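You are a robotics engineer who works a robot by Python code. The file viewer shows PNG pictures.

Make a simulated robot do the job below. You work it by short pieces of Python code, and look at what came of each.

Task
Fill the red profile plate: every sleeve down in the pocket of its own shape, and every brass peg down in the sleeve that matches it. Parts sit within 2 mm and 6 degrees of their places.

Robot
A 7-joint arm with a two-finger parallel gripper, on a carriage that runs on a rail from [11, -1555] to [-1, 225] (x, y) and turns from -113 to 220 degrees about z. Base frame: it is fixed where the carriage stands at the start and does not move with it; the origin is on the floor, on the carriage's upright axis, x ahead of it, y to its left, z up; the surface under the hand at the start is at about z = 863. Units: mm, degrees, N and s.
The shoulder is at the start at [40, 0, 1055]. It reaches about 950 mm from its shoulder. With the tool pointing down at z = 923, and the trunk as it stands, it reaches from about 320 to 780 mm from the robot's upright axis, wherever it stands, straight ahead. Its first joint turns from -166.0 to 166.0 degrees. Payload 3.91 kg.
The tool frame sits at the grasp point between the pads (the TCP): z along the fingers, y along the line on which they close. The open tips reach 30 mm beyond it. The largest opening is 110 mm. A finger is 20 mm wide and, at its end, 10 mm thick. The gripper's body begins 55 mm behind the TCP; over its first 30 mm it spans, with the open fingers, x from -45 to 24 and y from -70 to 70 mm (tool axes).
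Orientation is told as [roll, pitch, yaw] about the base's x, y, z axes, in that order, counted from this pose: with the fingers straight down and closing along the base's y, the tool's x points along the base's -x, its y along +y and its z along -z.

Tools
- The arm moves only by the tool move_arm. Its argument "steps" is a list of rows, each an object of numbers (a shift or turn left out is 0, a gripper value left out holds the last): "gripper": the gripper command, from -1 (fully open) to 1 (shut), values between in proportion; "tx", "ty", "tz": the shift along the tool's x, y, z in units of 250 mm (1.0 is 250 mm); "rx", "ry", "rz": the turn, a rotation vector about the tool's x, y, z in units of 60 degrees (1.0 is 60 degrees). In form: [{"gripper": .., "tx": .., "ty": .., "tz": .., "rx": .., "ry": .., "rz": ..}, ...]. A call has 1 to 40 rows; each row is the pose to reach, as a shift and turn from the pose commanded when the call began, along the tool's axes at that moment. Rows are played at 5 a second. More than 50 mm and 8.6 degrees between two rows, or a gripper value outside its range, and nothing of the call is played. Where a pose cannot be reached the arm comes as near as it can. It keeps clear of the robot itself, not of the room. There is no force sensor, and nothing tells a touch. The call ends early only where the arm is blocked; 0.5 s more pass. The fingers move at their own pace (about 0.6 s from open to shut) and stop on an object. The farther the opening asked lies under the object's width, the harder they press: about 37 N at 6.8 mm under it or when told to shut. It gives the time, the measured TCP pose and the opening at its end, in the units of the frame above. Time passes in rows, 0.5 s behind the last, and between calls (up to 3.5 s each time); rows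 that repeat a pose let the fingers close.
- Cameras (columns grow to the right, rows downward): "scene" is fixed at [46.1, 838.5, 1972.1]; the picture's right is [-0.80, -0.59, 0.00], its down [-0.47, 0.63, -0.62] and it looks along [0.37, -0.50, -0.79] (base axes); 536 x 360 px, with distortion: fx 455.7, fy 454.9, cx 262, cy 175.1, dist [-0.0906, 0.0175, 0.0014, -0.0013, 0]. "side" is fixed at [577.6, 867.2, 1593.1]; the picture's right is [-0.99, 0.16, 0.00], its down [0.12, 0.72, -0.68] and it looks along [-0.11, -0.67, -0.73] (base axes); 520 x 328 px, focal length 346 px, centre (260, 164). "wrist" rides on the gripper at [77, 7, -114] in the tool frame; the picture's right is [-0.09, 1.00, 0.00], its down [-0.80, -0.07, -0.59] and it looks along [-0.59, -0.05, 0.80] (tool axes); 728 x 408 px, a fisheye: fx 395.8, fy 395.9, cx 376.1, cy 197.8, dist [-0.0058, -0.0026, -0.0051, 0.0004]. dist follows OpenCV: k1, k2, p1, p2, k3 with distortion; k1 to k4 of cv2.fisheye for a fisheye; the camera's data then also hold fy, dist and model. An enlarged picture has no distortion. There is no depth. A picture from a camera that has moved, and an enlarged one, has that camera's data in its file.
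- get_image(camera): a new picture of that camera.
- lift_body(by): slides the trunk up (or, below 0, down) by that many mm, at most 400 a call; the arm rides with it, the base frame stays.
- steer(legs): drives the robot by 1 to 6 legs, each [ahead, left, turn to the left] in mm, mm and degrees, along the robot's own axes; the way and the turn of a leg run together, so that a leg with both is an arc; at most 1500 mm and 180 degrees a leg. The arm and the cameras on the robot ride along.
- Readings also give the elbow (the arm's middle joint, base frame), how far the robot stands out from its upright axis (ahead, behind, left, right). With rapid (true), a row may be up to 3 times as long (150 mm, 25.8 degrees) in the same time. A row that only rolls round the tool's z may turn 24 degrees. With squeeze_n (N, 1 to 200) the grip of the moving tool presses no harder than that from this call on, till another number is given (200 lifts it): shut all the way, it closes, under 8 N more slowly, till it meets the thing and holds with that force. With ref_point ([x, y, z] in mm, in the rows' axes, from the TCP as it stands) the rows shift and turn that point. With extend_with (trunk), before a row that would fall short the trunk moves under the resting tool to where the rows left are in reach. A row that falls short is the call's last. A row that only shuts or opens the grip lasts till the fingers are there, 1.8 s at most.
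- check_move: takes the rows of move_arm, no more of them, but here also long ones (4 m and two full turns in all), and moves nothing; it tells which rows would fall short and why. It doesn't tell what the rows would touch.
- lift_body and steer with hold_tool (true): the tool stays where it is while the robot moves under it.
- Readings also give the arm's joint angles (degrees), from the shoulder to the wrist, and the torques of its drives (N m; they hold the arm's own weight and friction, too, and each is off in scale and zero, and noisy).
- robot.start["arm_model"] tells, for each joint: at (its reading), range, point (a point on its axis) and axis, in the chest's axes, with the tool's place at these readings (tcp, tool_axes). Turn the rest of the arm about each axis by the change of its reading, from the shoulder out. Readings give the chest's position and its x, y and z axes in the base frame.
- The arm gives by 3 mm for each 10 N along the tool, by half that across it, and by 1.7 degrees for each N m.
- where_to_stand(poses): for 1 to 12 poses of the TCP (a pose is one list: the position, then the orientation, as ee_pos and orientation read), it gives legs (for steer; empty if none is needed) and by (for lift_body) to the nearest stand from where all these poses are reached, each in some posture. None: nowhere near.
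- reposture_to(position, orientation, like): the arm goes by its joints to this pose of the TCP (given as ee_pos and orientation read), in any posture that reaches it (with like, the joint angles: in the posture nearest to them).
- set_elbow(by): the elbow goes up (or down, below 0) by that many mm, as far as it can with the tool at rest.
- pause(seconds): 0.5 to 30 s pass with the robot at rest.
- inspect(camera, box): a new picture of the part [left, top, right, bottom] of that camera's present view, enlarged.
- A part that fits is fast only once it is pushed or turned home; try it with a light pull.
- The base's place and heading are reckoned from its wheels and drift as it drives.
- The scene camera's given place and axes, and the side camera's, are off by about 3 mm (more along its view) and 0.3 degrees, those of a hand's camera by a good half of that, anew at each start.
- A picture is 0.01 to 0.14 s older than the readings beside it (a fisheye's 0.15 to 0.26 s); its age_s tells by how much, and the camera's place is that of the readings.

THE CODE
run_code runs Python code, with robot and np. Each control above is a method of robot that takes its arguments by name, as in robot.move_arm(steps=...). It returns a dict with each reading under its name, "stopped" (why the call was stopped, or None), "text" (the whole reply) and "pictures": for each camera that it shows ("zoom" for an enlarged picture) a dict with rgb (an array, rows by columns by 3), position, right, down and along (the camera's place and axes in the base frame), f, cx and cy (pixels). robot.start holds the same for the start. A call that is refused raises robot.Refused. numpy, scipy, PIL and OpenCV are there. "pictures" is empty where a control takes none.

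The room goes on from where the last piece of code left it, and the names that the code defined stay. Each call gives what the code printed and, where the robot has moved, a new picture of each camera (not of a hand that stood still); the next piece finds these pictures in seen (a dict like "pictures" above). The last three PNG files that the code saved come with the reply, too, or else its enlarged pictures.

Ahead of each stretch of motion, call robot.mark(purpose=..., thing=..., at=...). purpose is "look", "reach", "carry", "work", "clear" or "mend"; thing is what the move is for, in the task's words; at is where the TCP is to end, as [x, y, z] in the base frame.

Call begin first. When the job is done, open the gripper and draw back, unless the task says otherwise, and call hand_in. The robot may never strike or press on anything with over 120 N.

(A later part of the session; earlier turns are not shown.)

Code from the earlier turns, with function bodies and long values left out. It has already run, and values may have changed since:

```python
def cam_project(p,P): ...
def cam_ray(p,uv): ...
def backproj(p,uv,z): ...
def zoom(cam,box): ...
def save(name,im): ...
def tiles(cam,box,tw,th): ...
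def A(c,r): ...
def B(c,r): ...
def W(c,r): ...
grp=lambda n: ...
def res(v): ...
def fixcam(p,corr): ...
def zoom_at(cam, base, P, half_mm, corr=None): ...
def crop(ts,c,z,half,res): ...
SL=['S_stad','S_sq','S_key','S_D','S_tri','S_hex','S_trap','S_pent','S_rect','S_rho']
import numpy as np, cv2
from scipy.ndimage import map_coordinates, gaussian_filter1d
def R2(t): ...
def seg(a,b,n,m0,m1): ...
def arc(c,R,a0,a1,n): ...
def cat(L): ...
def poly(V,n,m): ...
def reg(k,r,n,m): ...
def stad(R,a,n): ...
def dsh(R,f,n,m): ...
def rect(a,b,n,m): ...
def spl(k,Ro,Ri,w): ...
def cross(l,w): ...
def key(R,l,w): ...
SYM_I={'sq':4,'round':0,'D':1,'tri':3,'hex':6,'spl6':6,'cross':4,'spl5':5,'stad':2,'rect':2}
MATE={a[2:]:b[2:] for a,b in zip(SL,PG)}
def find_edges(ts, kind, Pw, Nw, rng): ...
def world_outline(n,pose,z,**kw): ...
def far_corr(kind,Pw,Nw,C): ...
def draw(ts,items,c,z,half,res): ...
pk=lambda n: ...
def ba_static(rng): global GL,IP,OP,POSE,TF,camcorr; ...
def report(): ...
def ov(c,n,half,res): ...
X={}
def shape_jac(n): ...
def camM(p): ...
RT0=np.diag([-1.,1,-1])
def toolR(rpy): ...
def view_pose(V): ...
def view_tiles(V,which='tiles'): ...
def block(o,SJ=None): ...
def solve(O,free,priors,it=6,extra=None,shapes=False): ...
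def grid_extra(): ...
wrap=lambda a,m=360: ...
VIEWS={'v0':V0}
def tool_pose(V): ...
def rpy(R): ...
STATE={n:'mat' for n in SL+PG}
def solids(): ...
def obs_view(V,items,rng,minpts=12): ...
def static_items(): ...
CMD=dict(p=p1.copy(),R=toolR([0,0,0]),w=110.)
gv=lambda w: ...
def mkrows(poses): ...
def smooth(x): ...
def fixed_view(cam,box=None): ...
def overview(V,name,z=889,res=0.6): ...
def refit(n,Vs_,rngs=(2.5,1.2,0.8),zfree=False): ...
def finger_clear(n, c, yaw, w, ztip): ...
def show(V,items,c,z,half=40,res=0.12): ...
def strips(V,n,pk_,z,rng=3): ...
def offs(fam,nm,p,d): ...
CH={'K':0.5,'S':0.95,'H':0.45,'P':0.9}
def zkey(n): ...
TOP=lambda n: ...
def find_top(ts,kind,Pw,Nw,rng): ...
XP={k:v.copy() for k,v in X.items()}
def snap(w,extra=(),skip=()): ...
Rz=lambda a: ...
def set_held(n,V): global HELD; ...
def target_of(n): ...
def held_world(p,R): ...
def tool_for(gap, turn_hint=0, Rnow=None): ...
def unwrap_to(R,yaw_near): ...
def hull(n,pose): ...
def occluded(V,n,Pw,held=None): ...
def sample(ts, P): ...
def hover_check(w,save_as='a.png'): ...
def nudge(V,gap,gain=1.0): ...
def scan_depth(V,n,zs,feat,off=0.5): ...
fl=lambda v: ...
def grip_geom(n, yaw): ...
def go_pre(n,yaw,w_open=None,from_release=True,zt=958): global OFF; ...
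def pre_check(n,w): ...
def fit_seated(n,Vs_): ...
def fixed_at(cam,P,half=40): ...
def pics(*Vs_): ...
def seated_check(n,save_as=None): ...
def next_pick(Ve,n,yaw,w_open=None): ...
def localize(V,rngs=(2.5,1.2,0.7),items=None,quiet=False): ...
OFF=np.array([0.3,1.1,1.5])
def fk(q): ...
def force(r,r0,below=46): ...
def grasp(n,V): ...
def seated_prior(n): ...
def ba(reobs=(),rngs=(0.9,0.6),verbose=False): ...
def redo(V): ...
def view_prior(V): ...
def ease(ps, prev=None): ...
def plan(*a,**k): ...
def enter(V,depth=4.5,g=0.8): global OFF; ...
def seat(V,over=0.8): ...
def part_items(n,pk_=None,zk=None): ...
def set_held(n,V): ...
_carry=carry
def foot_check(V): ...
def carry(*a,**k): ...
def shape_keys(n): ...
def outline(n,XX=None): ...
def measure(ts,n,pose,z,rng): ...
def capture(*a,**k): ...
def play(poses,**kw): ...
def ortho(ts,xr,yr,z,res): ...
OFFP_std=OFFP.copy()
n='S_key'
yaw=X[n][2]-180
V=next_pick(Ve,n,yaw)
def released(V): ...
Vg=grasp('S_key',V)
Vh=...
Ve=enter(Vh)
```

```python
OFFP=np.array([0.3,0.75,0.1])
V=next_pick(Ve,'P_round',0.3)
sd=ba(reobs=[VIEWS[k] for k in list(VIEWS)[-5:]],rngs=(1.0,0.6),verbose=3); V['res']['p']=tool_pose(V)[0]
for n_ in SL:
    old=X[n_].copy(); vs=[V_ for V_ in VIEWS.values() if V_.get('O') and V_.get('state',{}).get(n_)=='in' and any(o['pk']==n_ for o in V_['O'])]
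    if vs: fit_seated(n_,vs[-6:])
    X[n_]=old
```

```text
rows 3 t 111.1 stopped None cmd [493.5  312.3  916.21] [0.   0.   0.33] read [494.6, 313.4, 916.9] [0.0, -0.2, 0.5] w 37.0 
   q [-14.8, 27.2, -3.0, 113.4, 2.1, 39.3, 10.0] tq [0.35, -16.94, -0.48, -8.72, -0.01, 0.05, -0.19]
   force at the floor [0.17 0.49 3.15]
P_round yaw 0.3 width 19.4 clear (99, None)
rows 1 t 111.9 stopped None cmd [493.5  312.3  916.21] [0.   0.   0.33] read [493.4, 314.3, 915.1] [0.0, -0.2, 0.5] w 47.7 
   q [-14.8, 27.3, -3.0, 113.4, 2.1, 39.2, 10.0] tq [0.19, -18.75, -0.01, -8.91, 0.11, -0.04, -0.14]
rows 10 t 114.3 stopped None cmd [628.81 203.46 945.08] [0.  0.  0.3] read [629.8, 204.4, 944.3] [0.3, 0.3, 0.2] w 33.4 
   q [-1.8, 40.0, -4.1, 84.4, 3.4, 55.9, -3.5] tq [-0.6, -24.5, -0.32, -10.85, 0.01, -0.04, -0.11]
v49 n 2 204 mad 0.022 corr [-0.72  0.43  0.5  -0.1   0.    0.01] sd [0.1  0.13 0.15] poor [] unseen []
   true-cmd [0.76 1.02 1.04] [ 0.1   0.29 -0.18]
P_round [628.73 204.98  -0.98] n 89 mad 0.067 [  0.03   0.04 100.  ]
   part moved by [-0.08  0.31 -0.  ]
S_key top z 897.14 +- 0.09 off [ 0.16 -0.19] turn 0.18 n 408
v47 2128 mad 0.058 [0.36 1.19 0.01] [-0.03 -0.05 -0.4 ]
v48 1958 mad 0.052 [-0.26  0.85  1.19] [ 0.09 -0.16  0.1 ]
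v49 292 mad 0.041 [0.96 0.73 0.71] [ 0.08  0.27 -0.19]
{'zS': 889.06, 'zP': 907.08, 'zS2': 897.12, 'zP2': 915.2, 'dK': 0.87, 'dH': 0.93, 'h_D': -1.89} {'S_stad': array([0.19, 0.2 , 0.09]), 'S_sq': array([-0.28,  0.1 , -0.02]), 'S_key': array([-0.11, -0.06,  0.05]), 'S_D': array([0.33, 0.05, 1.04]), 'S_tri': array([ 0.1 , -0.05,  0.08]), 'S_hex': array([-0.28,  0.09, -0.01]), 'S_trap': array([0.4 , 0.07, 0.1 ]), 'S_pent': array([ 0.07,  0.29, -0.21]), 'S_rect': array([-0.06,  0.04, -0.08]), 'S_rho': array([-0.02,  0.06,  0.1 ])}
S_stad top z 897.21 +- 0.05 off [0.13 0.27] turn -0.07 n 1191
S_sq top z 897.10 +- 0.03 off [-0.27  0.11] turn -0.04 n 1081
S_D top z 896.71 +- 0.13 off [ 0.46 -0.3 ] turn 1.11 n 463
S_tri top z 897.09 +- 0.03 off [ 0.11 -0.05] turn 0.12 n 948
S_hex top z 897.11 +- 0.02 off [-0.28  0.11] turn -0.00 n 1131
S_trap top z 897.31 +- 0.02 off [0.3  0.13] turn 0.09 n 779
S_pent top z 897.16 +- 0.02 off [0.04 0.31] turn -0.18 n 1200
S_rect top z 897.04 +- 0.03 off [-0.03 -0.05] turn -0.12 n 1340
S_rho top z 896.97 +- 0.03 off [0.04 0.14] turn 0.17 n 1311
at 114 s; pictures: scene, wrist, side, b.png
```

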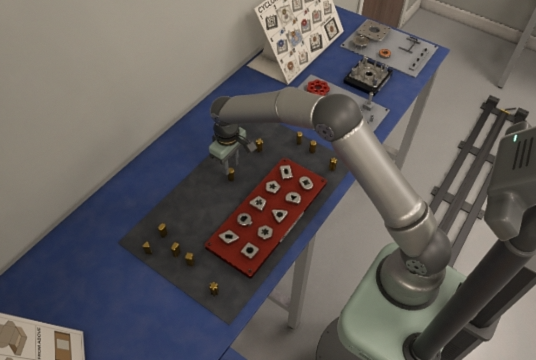

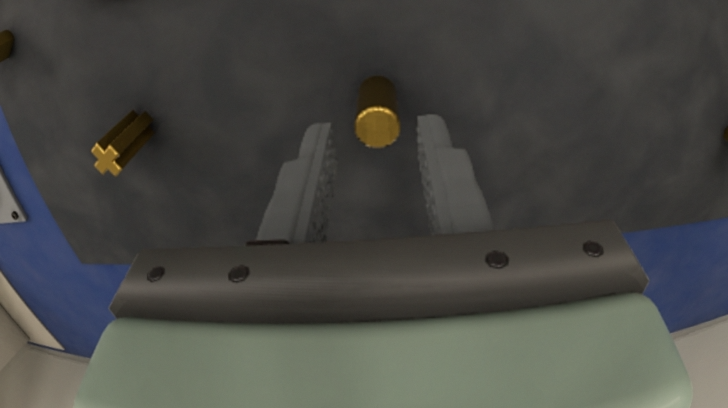

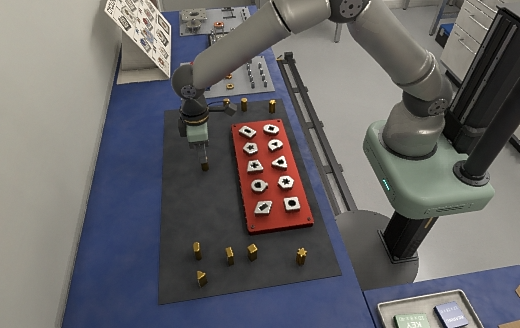

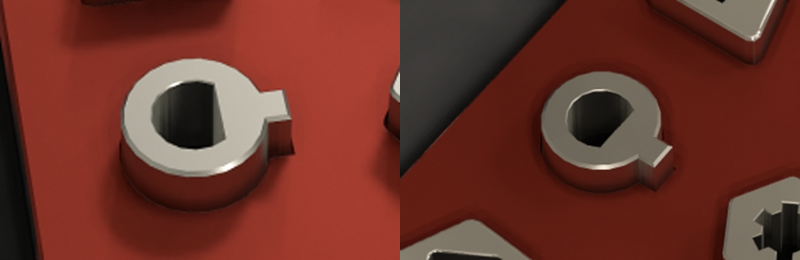

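```python
def pics(*Vs_):
    ims=[]
    for v in Vs_:
        im=v['im']
        if im.shape[0]>420:
            im=im[170:590,150:570]
        ims.append(im)
    save('a.png',np.hstack([np.pad(i,((0,420-i.shape[0]),(0,0),(0,0))) for i in ims]))
def carry(*a,**k):
    V=_carry(*a,**k); e=V['res']
    ba(reobs=[V],rngs=(0.8,0.6)); redo(V); foot_check(V)
    e['eth']+=0.5*e['slip'][2]*(SYM_I[HELD['n'][2:]]>0); e['err']=e['err']+0.7*e['slip'][:2]
    return V
Vg=grasp('P_round',V)
if Vg['ok']: Vh=carry(); pics(Vg,Vh)
```

```text
rows 4 t 115.7 stopped None cmd [628.45 203.63 924.08] [0.  0.  0.3] read [629.3, 204.7, 922.7] [-0.2, 0.0, 0.3] w 19.0 
   q [-2.0, 41.5, -4.2, 85.6, 3.2, 53.0, -3.3] tq [1.04, -24.12, -0.38, -10.38, 0.03, 0.0, -0.15]
v50 n 2 195 mad 0.021 corr [-0.46  0.99  0.56 -0.18  0.   -0.02] sd [0.16 0.23 0.22] poor [] unseen []
   true-cmd [0.45 0.99 0.17] [-0.32  0.06 -0.15]
P_round [628.81 204.27  -0.98] n 74 mad 0.055 [  0.03   0.04 100.  ]
   gripping moved it by [ 0.02 -0.4  -0.  ] width 19.0 expected 19.4 in tool [ 0.07 -0.26 17.18]
   joint fit: tool [ 0.09 -0.13 -0.13] part [ 0.02 -0.13 -0.  ] sd [0.14 0.21 0.2 ]
carry: turn 0.0
rows 16 t 119.3 stopped None cmd [421.28 382.26 960.56] [0.  0.  0.3] read [421.2, 384.3, 959.2] [0.1, 0.1, 0.3] w 19.0 
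   q [-23.7, 17.3, 0.3, 120.7, 0.0, 42.0, 23.8] tq [0.54, -16.35, 0.25, -9.95, 0.07, 0.04, -0.13]
v51 n 23 2040 mad 0.069 corr [ 1.85  1.12  0.83 -0.07  0.03 -0.02] sd [0.02 0.02 0.02] poor [('H_key', 0.24), ('H_D', 0.17), ('H_rho', 0.17)] unseen []
   true-cmd [-0.17  1.94 -0.05] [ 0.01  0.13 -0.15]
   slip (tool x,y,turn) [0.02 0.02] 0.0 n 79 mad 0.065 
   foot error [-0.57  1.55] turn error 0.00 gap 2.35 lean [ 0.09 -0.34]
{'zS': 889.06, 'zP': 907.08, 'zS2': 897.12, 'zP2': 915.2, 'dK': 0.87, 'dH': 0.92, 'h_D': -1.91} {'S_stad': array([0.19, 0.2 , 0.14]), 'S_sq': array([-0.28,  0.09, -0.01]), 'S_key': array([ 0.14, -0.21,  0.07]), 'S_D': array([0.37, 0.06, 0.96]), 'S_tri': array([ 0.06, -0.04,  0.06]), 'S_hex': array([-0.28,  0.09, -0.01]), 'S_trap': array([0.39, 0.07, 0.1 ]), 'S_pent': array([ 0.07,  0.3 , -0.21]), 'S_rect': array([-0.06,  0.04, -0.08]), 'S_rho': array([-0.03,  0.04,  0.12])}
true-cmd [-0.19  1.92 -0.03] foot error [-0.57  1.54] turn error 0.00 gap 2.36
   foot edge: n 33 shift [-0.38  0.36] mad 0.03
at 119 s; pictures: scene, wrist, side, a.png
```

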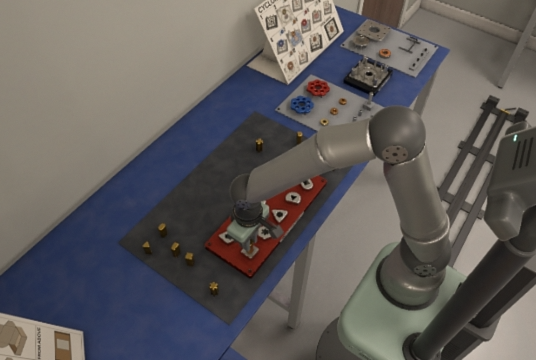

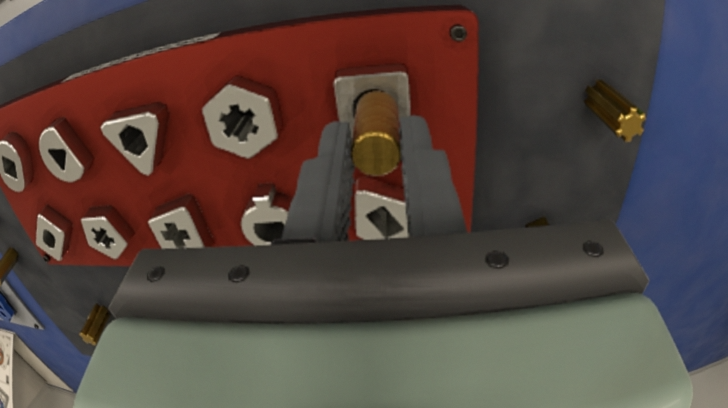

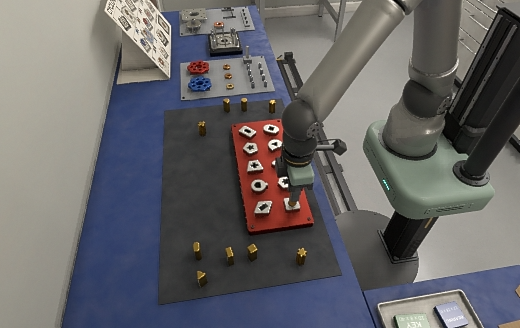

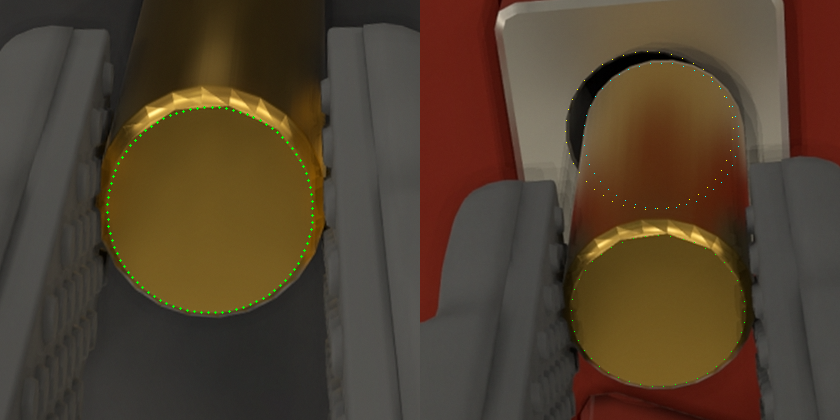

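```python
def foot_check(V,show_=False):
    n=HELD['n']; p,R=tool_pose(V); top,foot,th,Rw=held_world(p,R); ts=view_tiles(V); C=ts[0]['position']
    P,N=outline(n); Pf=P+N*(CH[n[0]]+0.22); x=np.zeros(2)
    Nw0=np.c_[N,0*P[:,0]]@Rw.T; Pw0=foot+np.c_[Pf,0*P[:,0]+CH[n[0]]]@Rw.T
    D=(C-Pw0); t=(D*Nw0).sum(1)/D[:,2]
    k=t>0.04; k&=~occluded(V,n,Pw0+Nw0*1.2,None)
    # not hidden by the part itself
    from matplotlib.path import Path
    pth=Path(Pf); u=D[:,:2]@Rw[:2,:2]; u/=np.linalg.norm(u,axis=1)[:,None]
    for s_ in (0.8,1.5,2.5,4,6,9): k&=~pth.contains_points(Pf+N*0.3+u*s_)
    for rng in (1.1,0.6):
        Pw=Pw0[k]+np.r_[x,0];Nw=Nw0[k]; tt=np.arange(-rng-.15,rng+.15,0.025)
        S,which=sample(ts,Pw[:,None,:]+tt[None,:,None]*Nw[:,None,:]); S=np.nan_to_num(S)
        G=np.linalg.norm(gaussian_filter1d(S,2.5,axis=1,order=1),axis=2)*8; G[:,:6]=0;G[:,-6:]=0
        d=tt[G.argmax(1)]; ok=(G.max(1)>12)&(which>=0)
        if ok.sum()<4: print('   foot edge not seen'); return
        A_=Nw[ok,:2]; d=d[ok]+A_@x; E_=(Pw+Nw*tt[G.argmax(1)][:,None])[ok]
        for _ in range(12):
            w_=1/(1+((d-A_@x)/0.12)**2)/0.08**2*min(1,8/len(d)); H_=A_.T@(A_*w_[:,None])+np.eye(2)/0.35**2; x=np.linalg.solve(H_,A_.T@(w_*d))
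    print('   foot edge: n',len(d),'shift',x,'sd',np.sqrt(np.diag(np.linalg.inv(H_))),'mad %.2f'%np.median(np.abs(d-A_@x))); V['res']['foot']=x
    mouth='H_'+[a for a,b in MATE.items() if b==n[2:]][0]
    V['im2']=draw(ts,[(Pw0[k]+np.r_[x,0],(0,255,255)),(E_,(255,0,0)),(world_outline(mouth,X[pk(mouth)],X['zS2'][0])[0][::2],(255,255,0))],foot,foot[2]+1,17,0.055)
try:
    import matplotlib; print('mpl ok')
except Exception as e:
    print(e)
    import sys,types
    class Path:
        def __init__(s_,P): s_.P=P.astype(np.float32).reshape(-1,1,2)
        def contains_points(s_,Q): return np.array([cv2.pointPolygonTest(s_.P,(float(a),float(b)),False)>0 for a,b in Q])
    m=types.ModuleType('matplotlib'); mp=types.ModuleType('matplotlib.path'); mp.Path=Path; sys.modules['matplotlib']=m; sys.modules['matplotlib.path']=mp
foot_check(Vh); save('a.png',Vh['im2'])
```

```text
No module named 'matplotlib'
   foot edge: n 39 shift [-0.13  0.37] sd [0.04 0.04] mad 0.03
at 119 s; pictures: a.png
```

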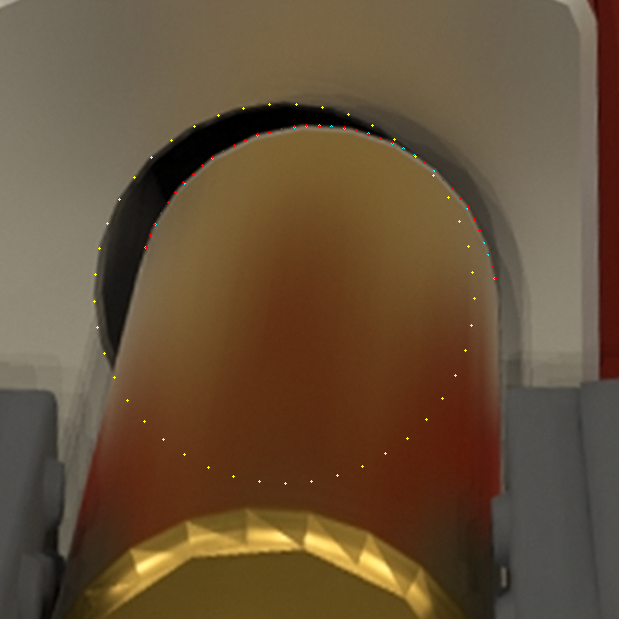

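```python
def finish_hover(V,do_ba=True):
    e=V['res']
    if do_ba: ba(reobs=[V],rngs=(0.8,0.6))
    redo(V); e.pop('foot',None); foot_check(V)
    e['eth']+=0.7*e['slip'][2]*(SYM_I[HELD['n'][2:]]>0)
    e['err']=e['err']+(e['foot'] if 'foot' in e else 0.7*e['slip'][:2]); print('   => foot error',e['err'],'turn %.2f'%e['eth'],'dev',e['p']-CMD['p']-OFFP)
    return V
def carry(*a,**k): return finish_hover(_carry(*a,**k))
def trim(V,g=0.4,gap=1.4):
    global OFF
    e=V['res']; dev=e['p']-CMD['p']-OFFP
    lat=-(e['err']-(1-g)*dev[:2]); gap0=e['gap']-0.7*dev[2]; OFF=OFFP+g*dev*[1,1,0]
    R=Rz(-e['eth'] if abs(e['eth'])>0.4 else 0)@CMD['R']; print('correction',lat)
    dz=min(gap-gap0,0)
    r=play([(CMD['p']+np.r_[lat,dz]*f,R,0.) for f in (0.75,1)])
    return finish_hover(hover_check(r['gripper_width'],None),False)
Vh=finish_hover(Vh,False); Vh=trim(Vh); save('a.png',Vh['im2'])
```

```text
true-cmd [-0.19  1.92 -0.03] foot error [-0.57  1.54] turn error 0.00 gap 2.36
   foot edge: n 39 shift [-0.13  0.37] sd [0.04 0.04] mad 0.03
   => foot error [-0.69  1.91] turn 0.00 dev [-0.49  1.17 -0.13]
correction [ 0.4  -1.21]
rows 2 t 120.0 stopped None cmd [421.68 381.05 959.51] [0.  0.  0.3] read [422.5, 381.7, 959.3] [0.1, 0.1, 0.3] w 19.0 
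   q [-23.5, 17.4, 0.2, 120.6, 0.1, 42.0, 23.5] tq [0.17, -15.78, 0.58, -10.34, 0.09, 0.07, -0.08]
v52 n 23 2030 mad 0.049 corr [-0.68  1.63  0.54 -0.13  0.02  0.04] sd [0.02 0.02 0.02] poor [('H_rho', 0.18)] unseen []
   true-cmd [-0.48  1.35  0.53] [ 0.03  0.12 -0.16]
   slip (tool x,y,turn) [0.02 0.02] -0.0 n 77 mad 0.064 
   foot error [-0.45 -0.23] turn error 0.00 gap 1.87 lean [ 0.07 -0.36]
true-cmd [-0.48  1.35  0.53] foot error [-0.45 -0.23] turn error 0.00 gap 1.87
   foot edge: n 39 shift [-0.16  0.36] sd [0.04 0.04] mad 0.02
   => foot error [-0.62  0.14] turn 0.00 dev [-0.78  0.6   0.43]
at 120 s; pictures: scene, wrist, side, a.png
```

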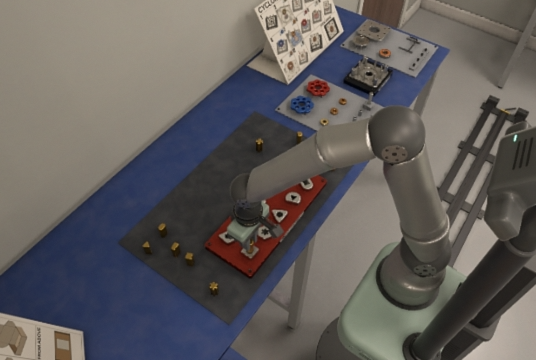

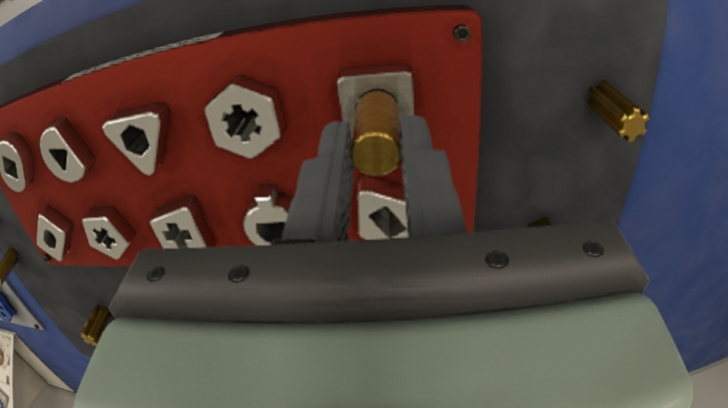

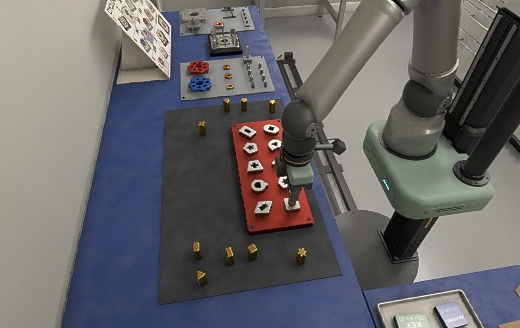

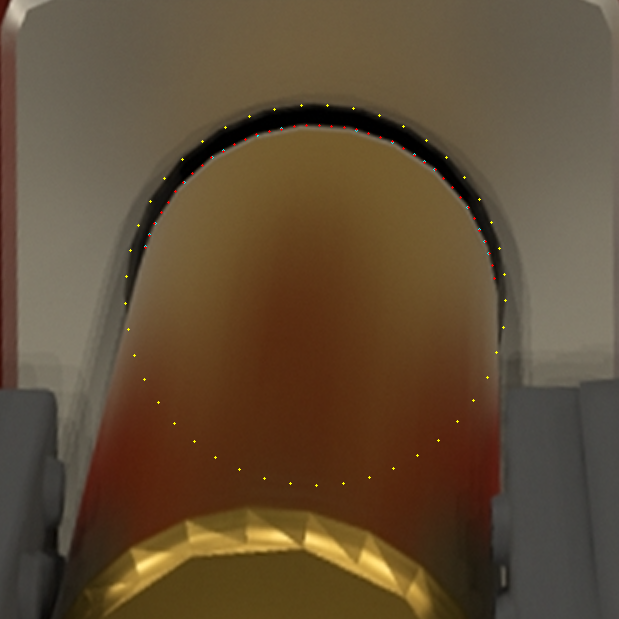

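```python
Ve=enter(Vh,depth=5.5); pics(Ve)
```

```text
correction [ 0.46 -0.02]
rows 5 t 121.2 stopped None cmd [422.14 381.03 952.39] [0.  0.  0.3] read [421.8, 381.0, 950.7] [0.1, 0.1, 0.3] w 19.0 
   q [-23.5, 18.3, 0.2, 120.9, 0.0, 40.8, 23.5] tq [-0.06, -16.44, 0.41, -9.34, 0.08, 0.01, -0.11]
v53 n 21 1861 mad 0.062 corr [ 0.11  0.71  1.26 -0.   -0.    0.08] sd [0.02 0.02 0.02] poor [] unseen ['S_sq', 'H_sq']
   true-cmd [0.1  1.03 0.55] [ 0.04  0.12 -0.16]
   slip (tool x,y,turn) [ 0.04 -0.01] -0.0 n 78 mad 0.061 
   foot error [ 0.59 -0.55] turn error 0.00 gap -5.22 lean [ 0.07 -0.37]
   force [-0.07  0.03  1.01] in True
at 121 s; pictures: scene, wrist, side, a.png
```

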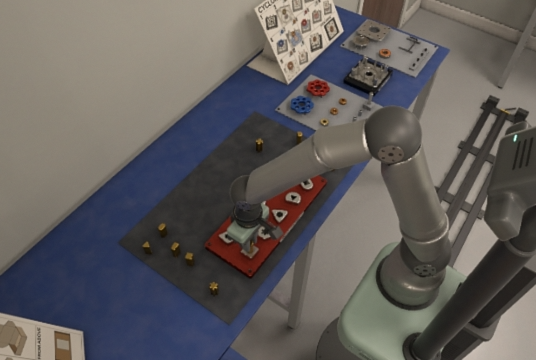

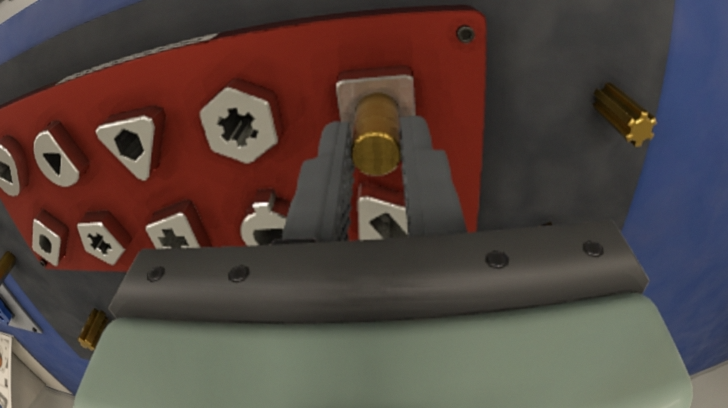

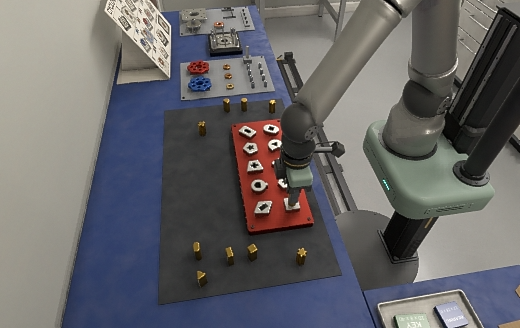

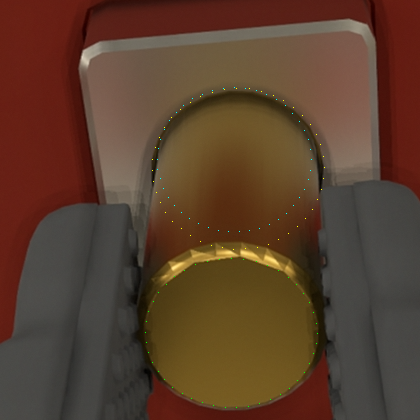

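```python
def seat(V,over=0.8):
    n=HELD['n']; full=26; e=V['res']; assert V['in']
    zoff=(e['p']-CMD['p'])[2]-OFFP[2]
    dz=full+e['gap']-max(zoff,0)+over; k=5; z0=CMD['p'].copy()
    top,foot,th,_=held_world(e['p'],e['R']); c=target_of(n)[0]
    ft=foot[:2]+Vh['res'].get('foot',0)-c; mid=ft+0.3*(top[:2]-c-ft)
    lat=np.r_[np.clip(V['F'][:2]/6.7-0.7*np.clip(mid,-.5,.5),-1,1),0]; print('seat: side shift',lat[:2])
    ps=[(z0+lat*min(1,(i+1)/2.5)+[0,0,-dz*f],CMD['R'],0.) for i,f in enumerate((.18,.44,.7,.9,1))]
    r=play(ps)
    F=force(r,V['r0'],61); print('   force at the floor',F,'reading above the aim by %.1f'%(r['ee_pos'][2]-CMD['p'][2]))
    if F[2]>14 or r['ee_pos'][2]-CMD['p'][2]>3: raise RuntimeError('peg may be jammed')
    released(V)
    sl='S_'+[a for a,b in MATE.items() if b==n[2:]][0]; X[sl+'_1']=X[sl].copy()
    for V_ in VIEWS.values():
        drop=V_ is V
        V_['items']=[(a,b+'_1' if b==sl else b,c_) for a,b,c_ in V_['items'] if not(drop and b==sl)]
        V_['O']=[o for o in V_.get('O',[]) if not(drop and o['pk']==sl)]
        for o in V_['O']:
            if o['pk']==sl: o['pk']=sl+'_1'
    return r
V=next_pick(Ve,'P_cross',X['P_cross'][2])
```

```text
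seat: side shift [-0.36  0.27]
rows 5 t 122.4 stopped None cmd [421.79 381.31 931.26] [0.  0.  0.3] read [420.6, 381.6, 931.8] [0.2, -0.2, 0.3] w 18.8 
   q [-23.5, 20.3, 0.3, 122.0, 0.0, 37.4, 23.6] tq [0.55, -15.08, 0.11, -6.81, -0.01, 0.82, -0.12]
   force at the floor [2.5  1.88 3.6 ] reading above the aim by 0.5
P_cross yaw 30.0 width 20.5 clear (89.9, 'S_rect')
rows 1 t 123.0 stopped None cmd [421.79 381.31 931.26] [0.  0.  0.3] read [421.1, 381.6, 930.2] [0.2, -0.2, 0.3] w 30.3 
   q [-23.5, 20.4, 0.3, 122.1, 0.0, 37.3, 23.6] tq [-0.41, -15.81, 0.21, -9.28, 0.06, 0.23, -0.07]
rows 15 t 126.4 stopped None cmd [629.07  57.39 945.08] [ 0.    0.   29.97] read [629.9, 58.2, 945.7] [0.0, 0.2, 30.1] w 34.0 
   q [15.1, 42.6, 0.7, 79.3, -0.8, 58.1, -44.2] tq [-0.42, -25.21, 0.3, -10.66, 0.02, -0.08, -0.06]
v54 n 4 418 mad 0.036 corr [-0.57 -0.35  0.16 -0.05  0.05  0.01] sd [0.07 0.11 0.04] poor [] unseen []
   true-cmd [0.96 0.73 1.4 ] [-0.17  0.4   0.01]
P_cross [629.14  58.49  30.09] n 97 mad 0.050 [0.04 0.04 0.31]
   part moved by [ 0.07 -0.1   0.12]
P_round top z 915.37 +- 0.10 off [-0.2   0.12] turn 0.00 n 172
at 126 s; pictures: scene, wrist, side, b.png
```

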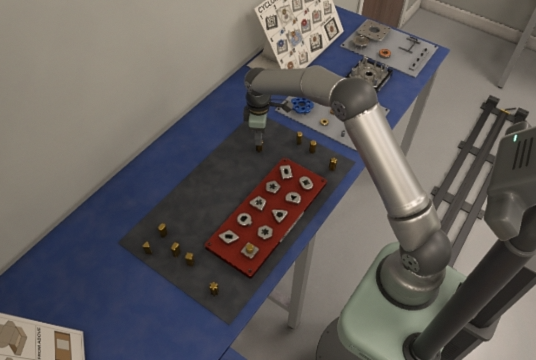

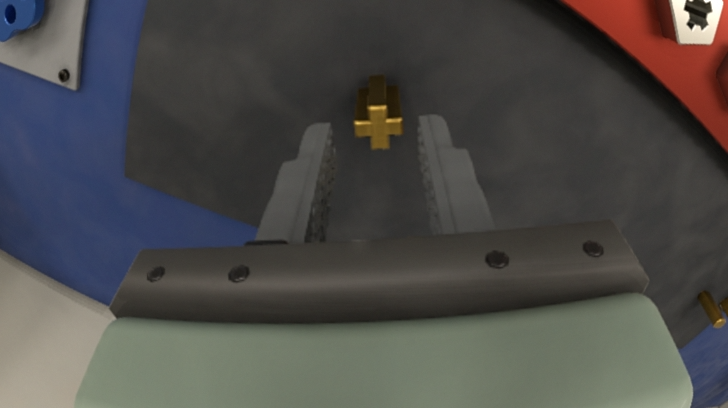

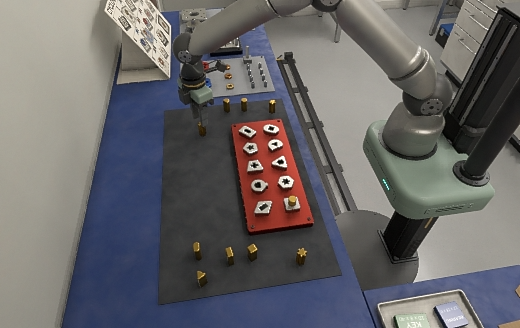

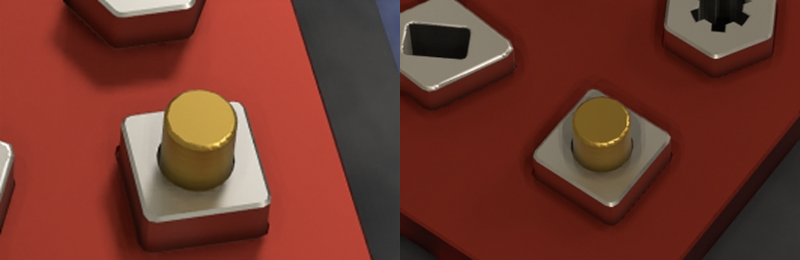

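```python
OFF0=np.array([0.25,0.95,0.1])
_gg=grip_geom
def grip_geom(n,yaw):
    wd,c=_gg(n,yaw); return wd+(0.4 if n[0]=='P' else 0),c+R2(yaw)@[0,0.2]
def pics2(Vg,Vh): save('a.png',np.hstack([cv2.resize(Vg['im'],(480,480)),cv2.resize(Vh['im2'],(480,480),interpolation=cv2.INTER_AREA) if 'im2' in Vh else cv2.resize(Vh['im'],(480,480))]))
Vg=grasp('P_cross',V)
if Vg['ok']: Vh=carry(); pics2(Vg,Vh)
```

```text
rows 4 t 127.8 stopped None cmd [628.55  57.79 923.98] [ 0.    0.   29.97] read [629.0, 59.3, 922.4] [-0.1, 0.2, 30.1] w 20.1 
   q [14.2, 44.2, -0.6, 80.3, 0.2, 55.5, -44.8] tq [0.33, -25.04, 0.32, -10.57, 0.02, 0.09, -0.16]
v55 n 4 316 mad 0.023 corr [-0.94  0.59 -0.24 -0.1   0.01 -0.01] sd [0.05 0.11 0.04] poor [] unseen []
   true-cmd [0.99 0.87 0.16] [-0.21  0.27  0.02]
P_cross [629.65  58.16  29.91] n 89 mad 0.033 [0.04 0.04 0.28]
   gripping moved it by [ 0.51 -0.32 -0.18] width 20.1 expected 20.9 in tool [ 0.07 -0.42 17.07]
   joint fit: tool [ 0.    0.01 -0.  ] part [-0.    0.01  0.  ] sd [0.05 0.11 0.04]
carry: turn -29.3
rows 15 t 131.1 stopped None cmd [494.91 242.97 960.58] [0.   0.   0.63] read [495.3, 244.0, 959.8] [0.0, 0.0, 0.5] w 20.1 
   q [-7.0, 22.0, -3.9, 113.2, 2.0, 44.9, 1.5] tq [0.37, -18.01, 0.17, -10.89, 0.11, 0.07, -0.15]
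v56 n 18 1850 mad 0.062 corr [-0.82 -0.19  0.9  -0.14 -0.1   0.02] sd [0.02 0.02 0.01] poor [('H_stad', 0.2), ('H_D', 0.28), ('H_trap', 0.41)] unseen []
   true-cmd [0.3  0.94 0.6 ] [-0.1   0.1  -0.23]
   slip (tool x,y,turn) [0.05 0.06] -0.12 n 91 mad 0.034 
   foot error [0.18 0.31] turn error -0.23 gap 3.00 lean [-0.17 -0.12]
{'zS': 889.06, 'zP': 907.07, 'zS2': 897.12, 'zP2': 915.2, 'dK': 0.87, 'dH': 0.91, 'h_D': -1.95} {'S_stad': array([0.2 , 0.19, 0.22]), 'S_sq': array([-0.28,  0.09, -0.02]), 'S_key': array([ 0.19, -0.23,  0.06]), 'S_D': array([0.37, 0.05, 0.88]), 'S_tri': array([ 0.06, -0.03,  0.05]), 'S_hex': array([-0.27,  0.09, -0.01]), 'S_trap': array([0.38, 0.07, 0.12]), 'S_pent': array([ 0.07,  0.3 , -0.21]), 'S_rect': array([-0.07,  0.03, -0.07]), 'S_rho': array([-0.04,  0.03,  0.15]), 'P_round': array([ 0.12, -0.12,  0.  ])}
true-cmd [0.3  0.92 0.6 ] foot error [0.2 0.3] turn error -0.25 gap 3.00
   foot edge: n 22 shift [-0.24 -0.  ] sd [0.03 0.35] mad 0.02
   => foot error [-0.04  0.3 ] turn -0.34 dev [0.   0.17 0.5 ]
at 131 s; pictures: scene, wrist, side, a.png
```

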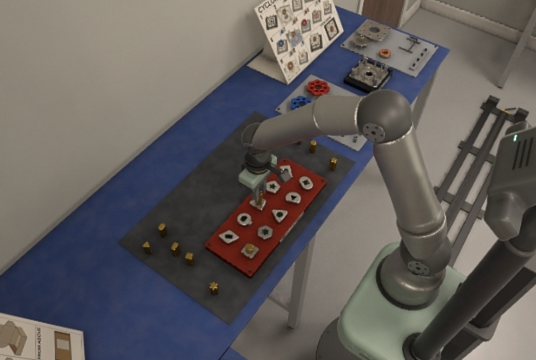

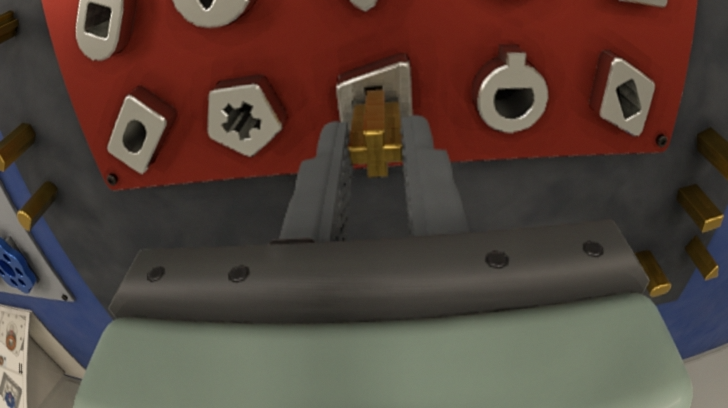

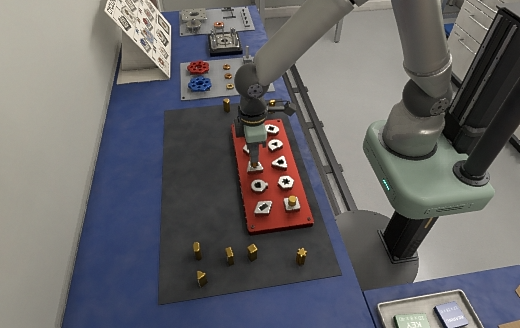

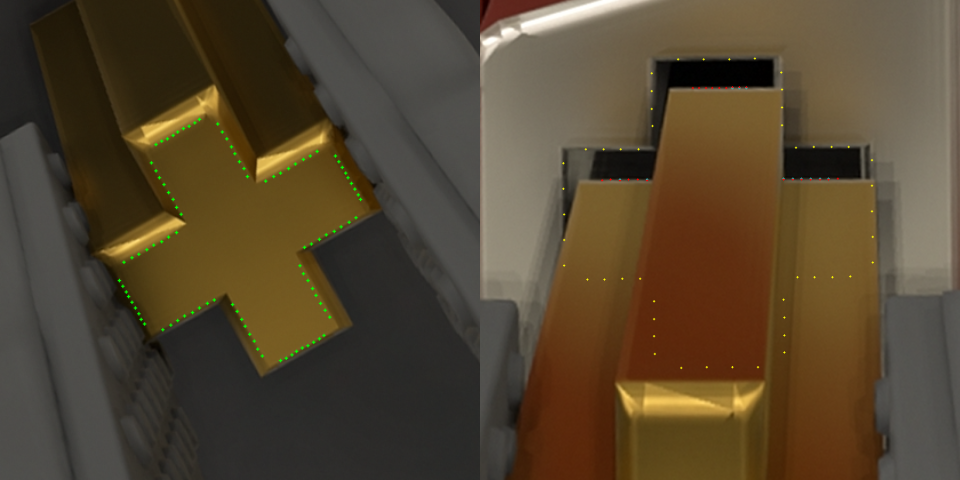

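```python
CORNER={'sq':0.45,'rect':0.45,'hex':0.05,'tri':1.35,'cross':0.,'spl6':0.,'spl5':0.,'D':0.}   # how far a corner is rounded back
def true_poly(n):
    P,N=outline(n); P=P+N*(CH['P']+0.22); out=[]
    for i in range(len(P)):
        j=(i+1)%len(P); out.append(P[i]); cr=N[i,0]*N[j,1]-N[i,1]*N[j,0]
        if abs(cr)>0.5:
            c=np.linalg.solve(np.array([N[i],N[j]]),[N[i]@P[i],N[j]@P[j]]); b=(N[i]+N[j])/np.linalg.norm(N[i]+N[j]); rr=CORNER.get(n[2:],0) if cr>0 else 0
            if rr>0:
                ha=np.arccos(N[i]@b); rad=rr/(1/np.cos(ha)-1); cc=c-b*rad/np.cos(ha)
                out+=[cc+rad*N[i],cc+rad*b,cc+rad*N[j]]
            else: out.append(c)
    return np.array(out)
def foot_check(V):
    n=HELD['n']; p,R=tool_pose(V); top,foot,th,Rw=held_world(p,R); ts=view_tiles(V); C=ts[0]['position']
    P,N=outline(n); Pf=P+N*(CH[n[0]]+0.22); x=np.zeros(2)
    Nw0=np.c_[N,0*P[:,0]]@Rw.T; Pw0=foot+np.c_[Pf,0*P[:,0]+CH[n[0]]]@Rw.T
    D=(C-Pw0); t=(D*Nw0).sum(1)/D[:,2]
    k=t>0.04; k&=~occluded(V,n,Pw0+Nw0*1.2,None)
    TP=true_poly(n); pth=Path(TP); u=D[:,:2]@Rw[:2,:2]; u/=np.linalg.norm(u,axis=1)[:,None]
    for s_ in (0.8,1.5,2.5,4,6,9): k&=~pth.contains_points(Pf+N*0.3+u*s_)
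    # side silhouettes just above the foot
    v=(C-foot)[:2]; v/=np.linalg.norm(v); SP=[];SN=[];SW=[]
    for sg in (1,-1):
        for h in np.linspace(2,9,8):
            Q=foot+np.c_[TP,0*TP[:,0]+h]@Rw.T; d_=(Q-C)[:,:2]; uu=sg*np.array([-v[1],v[0]]); j=np.argmax((d_@uu)/(-d_@v))
            nn=sg*np.array([d_[j,1],-d_[j,0]]); nn/=np.linalg.norm(nn); nn*=np.sign(nn@uu)
            SP.append(Q[j]);SN.append(np.r_[nn,0]);SW.append(1-h/44)
    SP=np.array(SP);SN=np.array(SN);SW=np.array(SW); ks=~occluded(V,n,SP+SN*0.8,None)
    PP=np.vstack([Pw0[k],SP[ks]]); NN=np.vstack([Nw0[k],SN[ks]]); WW=np.r_[np.ones(k.sum()),SW[ks]]; side=np.r_[np.zeros(k.sum(),bool),np.ones(ks.sum(),bool)]
    for rng in (1.1,0.6):
        Pw=PP+np.r_[x,0]*WW[:,None]; tt=np.arange(-rng-.15,rng+.15,0.025)
        S,which=sample(ts,Pw[:,None,:]+tt[None,:,None]*NN[:,None,:]); S=np.nan_to_num(S)
        g3=gaussian_filter1d(S,2.5,axis=1,order=1)*8
        G=np.where(side[:,None],-(g3[...,0]-g3[...,2])*1.5,np.linalg.norm(g3,axis=2)); G[:,:6]=0;G[:,-6:]=0
        d=tt[G.argmax(1)]; ok=(G.max(1)>10)&(which>=0)
        if ok.sum()<4: print('   foot edge not seen'); return
        A_=NN[ok,:2]*WW[ok,None]; E_=(Pw+NN*d[:,None])[ok]; d=d[ok]+A_@x; sd_=side[ok]
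        w0=np.where(sd_,3/max(sd_.sum(),3),8/max((~sd_).sum(),8))/0.08**2
        for _ in range(15):
            w_=w0/(1+((d-A_@x)/0.2)**2); H_=A_.T@(A_*w_[:,None])+np.eye(2)/0.4**2; x=np.linalg.solve(H_,A_.T@(w_*d))
    rs=d-A_@x; l_=sd_&(A_@[-v[1],v[0]]>0); r_=sd_&~l_
    print('   foot edge: n',(~sd_).sum(),l_.sum(),r_.sum(),'shift',x,'sd',np.sqrt(np.diag(np.linalg.inv(H_))),'mad %.2f'%np.median(np.abs(rs)),'sides',[round(float(np.median(rs[m])),2) for m in (l_,r_) if m.any()]); V['res']['foot']=x
    mouth='H_'+[a for a,b in MATE.items() if b==n[2:]][0]
    V['im2']=draw(ts,[(foot+np.r_[x,0]+np.c_[TP,0*TP[:,0]+CH['P']]@Rw.T,(0,255,255)),(E_,(255,0,0)),(world_outline(mouth,X[pk(mouth)],X['zS2'][0])[0][::2],(255,255,0))],foot,foot[2]+1,17,0.055)
from matplotlib.path import Path
Vh=finish_hover(Vh,False); save('a.png',Vh['im2'])
```

```text
true-cmd [0.3  0.92 0.6 ] foot error [0.2 0.3] turn error -0.25 gap 3.00
   foot edge: n 22 8 8 shift [-0.25  0.52] sd [0.03 0.05] mad 0.02 sides [0.0, 0.02]
   => foot error [-0.05  0.82] turn -0.34 dev [0.   0.17 0.5 ]
at 131 s; pictures: a.png
```

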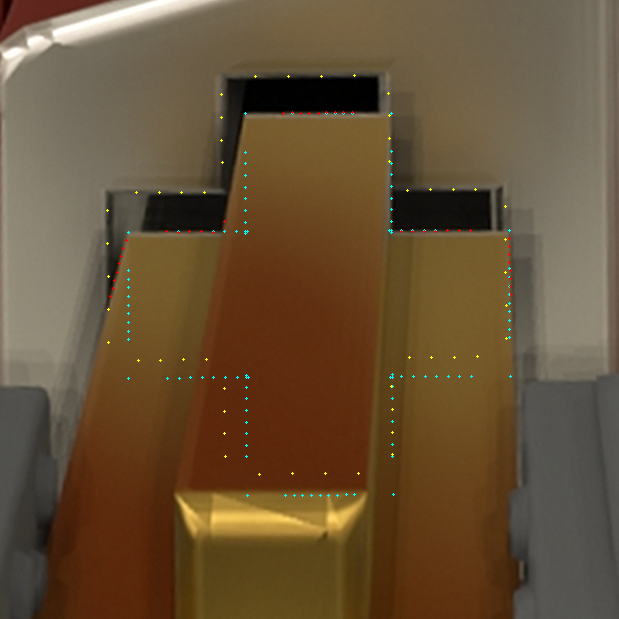

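```python
Ve=enter(Vh,depth=5.5); pics(Ve)
```

```text
correction [ 0.05 -0.79]
rows 5 t 132.5 stopped None cmd [494.96 242.19 952.38] [0.   0.   0.97] read [495.7, 243.8, 950.9] [-0.1, 0.2, 0.9] w 20.1 
   q [-6.9, 22.7, -3.7, 113.7, 2.0, 43.8, 1.1] tq [0.2, -17.99, 0.12, -9.93, 0.13, 0.03, -0.13]
v57 n 18 1868 mad 0.056 corr [-0.22  0.97  0.82 -0.1   0.11  0.07] sd [0.02 0.02 0.01] poor [('H_stad', 0.19), ('H_D', 0.23)] unseen ['H_trap']
   true-cmd [-0.23  1.23  0.77] [-0.12  0.12 -0.08]
   slip (tool x,y,turn) [0.03 0.05] 0.06 n 91 mad 0.036 
   foot error [-0.3 -0.2] turn error 0.24 gap -5.03 lean [-0.15 -0.1 ]
   force [-0.02 -0.09  1.63] in True
at 133 s; pictures: scene, wrist, side, a.png
```

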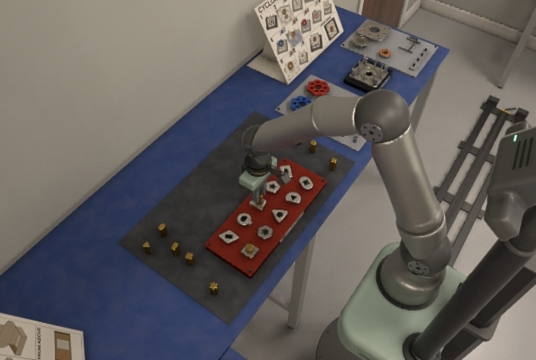

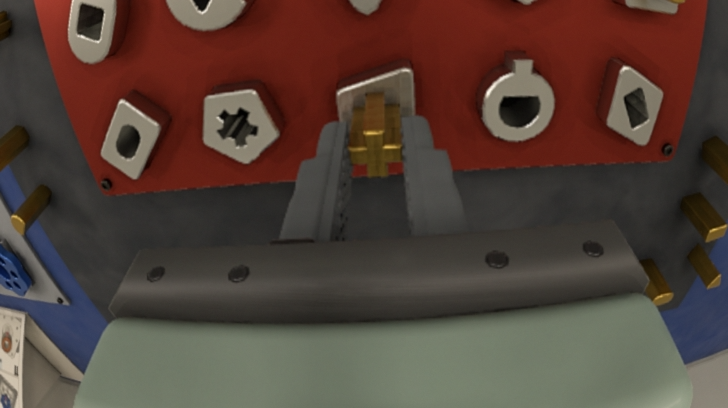

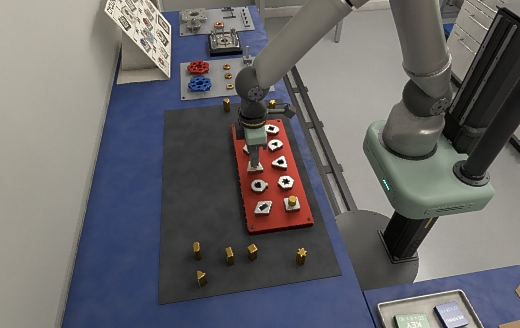

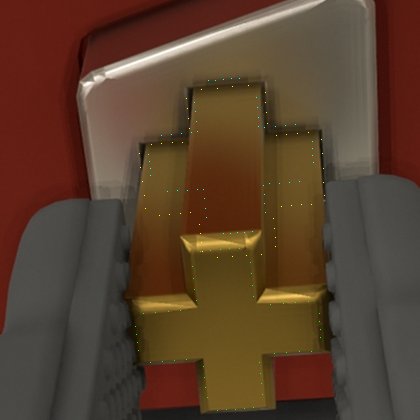

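```python
OFFP=np.array([0.2,0.9,0.2])
V=next_pick(Ve,'P_hex',X['P_hex'][2])
```

```text
seat: side shift [ 0.35 -0.11]
rows 5 t 133.7 stopped None cmd [495.31 242.08 931.18] [0.   0.   0.97] read [494.0, 243.8, 931.7] [-0.1, 0.2, 0.9] w 20.1 
   q [-6.8, 24.8, -3.6, 114.5, 2.2, 40.9, 0.9] tq [0.89, -17.57, 0.01, -10.01, 0.06, 0.07, -0.13]
   force at the floor [0.07 0.39 1.88] reading above the aim by 0.5
P_hex yaw 12.1 width 18.0 clear (35.7, 'P_D')
rows 1 t 134.3 stopped None cmd [495.31 242.08 931.18] [0.   0.   0.97] read [495.9, 243.3, 930.1] [0.0, 0.2, 0.9] w 31.4 
   q [-6.7, 24.9, -3.6, 114.5, 2.3, 40.7, 0.8] tq [-0.12, -18.29, -0.1, -9.32, 0.07, 0.02, -0.15]
rows 13 t 137.1 stopped None cmd [487.28 -38.65 944.97] [ 0.    0.   12.13] read [489.1, -37.5, 943.0] [0.0, 0.0, 12.2] w 31.4 
   q [24.6, 30.3, -6.0, 102.4, 4.1, 47.6, -44.7] tq [-0.56, -21.09, -0.23, -10.29, -0.01, -0.03, -0.05]
v58 n 9 844 mad 0.061 corr [-0.68  1.41  3.3  -0.09 -0.06  0.02] sd [0.08 0.04 0.07] poor [('S_stad', 0.18)] unseen []
   true-cmd [0.55 0.63 2.23] [-0.06  0.06 -0.03]
P_hex [487.53 -37.96  11.96] n 92 mad 0.047 [0.04 0.04 0.79]
   part moved by [-0.04 -0.06 -0.16]
P_cross top z 914.67 +- 0.11 off [-0.13 -0.13] turn 0.19 n 185
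at 137 s; pictures: scene, wrist, side, b.png
```

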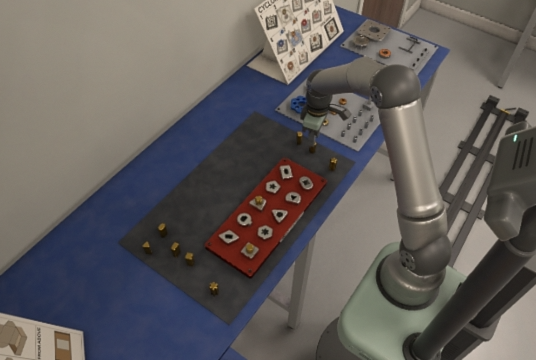

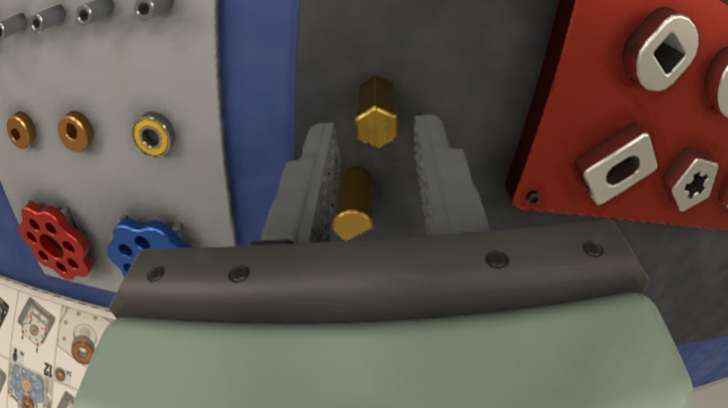

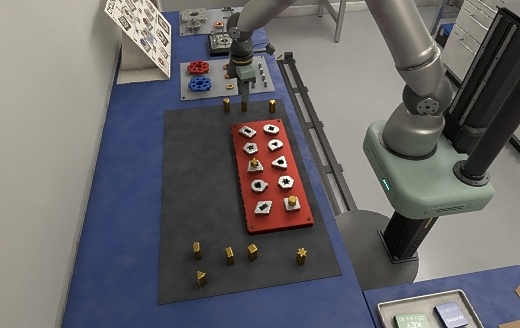

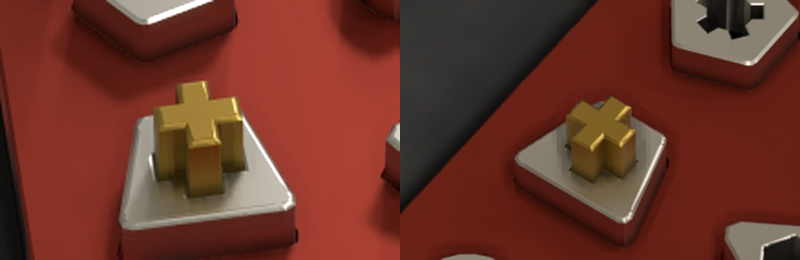

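```python
_sh2=set_held
def set_held(n,V):
    _sh2(n,V)
    a=np.degrees(np.arctan2((RT0@HELD['R'])[1,0],(RT0@HELD['R'])[0,0])); d=wrap(a,6.)
    print('   turn against the pads %.2f'%d)
    if abs(d)<1.2 and n in('P_hex','P_sq','P_rect','P_stad','P_D','P_tri'): HELD['R']=HELD['R']@Rz(-0.6*d)
Vg=grasp('P_hex',V)
if Vg['ok']: Vh=carry(); pics2(Vg,Vh)
```

```text
rows 4 t 138.5 stopped None cmd [487.14 -38.61 923.97] [ 0.    0.   12.13] read [488.5, -36.8, 922.0] [-0.1, 0.0, 12.2] w 17.0 
   q [24.8, 32.1, -5.8, 103.4, 4.3, 44.7, -44.8] tq [-0.42, -21.01, -0.2, -9.3, 0.1, 0.15, -0.11]
v59 n 8 710 mad 0.057 corr [-0.44  0.02  1.34 -0.12  0.06  0.04] sd [0.06 0.04 0.06] poor [('S_stad', 0.17)] unseen []
   true-cmd [0.17 0.69 0.28] [-0.14  0.03 -0.09]
P_hex [487.5  -38.26  11.52] n 74 mad 0.041 [0.03 0.05 0.75]
   gripping moved it by [-0.03 -0.29 -0.44] width 17.0 expected 18.1 in tool [-0.14 -0.33 17.18]
   joint fit: tool [-0.01  0.    0.01] part [0.   0.   0.01] sd [0.06 0.04 0.06]
   turn against the pads -0.50
carry: turn -11.5
rows 16 t 142.1 stopped None cmd [422.42 241.96 960.61] [0.   0.   0.63] read [423.2, 244.1, 959.4] [0.1, 0.1, 0.5] w 17.0 
   q [-4.1, 13.4, 0.4, 126.5, -0.2, 40.3, 4.2] tq [0.28, -14.96, 0.27, -9.5, 0.09, -0.05, -0.14]
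v60 n 24 1980 mad 0.068 corr [ 0.7   0.03  0.78 -0.08  0.01 -0.05] sd [0.02 0.02 0.02] poor [('H_tri', 0.41)] unseen []
   true-cmd [1.17 1.69 0.13] [-0.06  0.22 -0.25]
   slip (tool x,y,turn) [0.01 0.06] -0.2 n 79 mad 0.058 
   foot error [0.77 0.87] turn error -0.25 gap 2.43 lean [ 0.19 -0.08]
{'zS': 889.07, 'zP': 907.06, 'zS2': 897.12, 'zP2': 915.24, 'dK': 0.87, 'dH': 0.91, 'h_D': -1.96} {'S_stad': array([0.21, 0.2 , 0.16]), 'S_sq': array([-0.26,  0.02,  0.02]), 'S_key': array([ 0.17, -0.25,  0.1 ]), 'S_D': array([0.39, 0.06, 0.81]), 'S_tri': array([ 0.05, -0.03,  0.05]), 'S_hex': array([-0.27,  0.09, -0.01]), 'S_trap': array([0.25, 0.16, 0.06]), 'S_pent': array([ 0.07,  0.3 , -0.21]), 'S_rect': array([-0.07,  0.04, -0.06]), 'S_rho': array([-0.04,  0.04,  0.15]), 'P_round': array([-0.12, -0.03,  0.  ]), 'P_cross': array([ 0.01, -0.17,  0.18])}
true-cmd [1.16 1.68 0.11] foot error [0.77 0.87] turn error -0.25 gap 2.42
   foot edge: n 32 8 8 shift [-0.24  0.3 ] sd [0.03 0.04] mad 0.00 sides [0.0, -0.01]
   => foot error [0.53 1.17] turn -0.38 dev [ 0.96  0.78 -0.09]
at 142 s; pictures: scene, wrist, side, a.png
```

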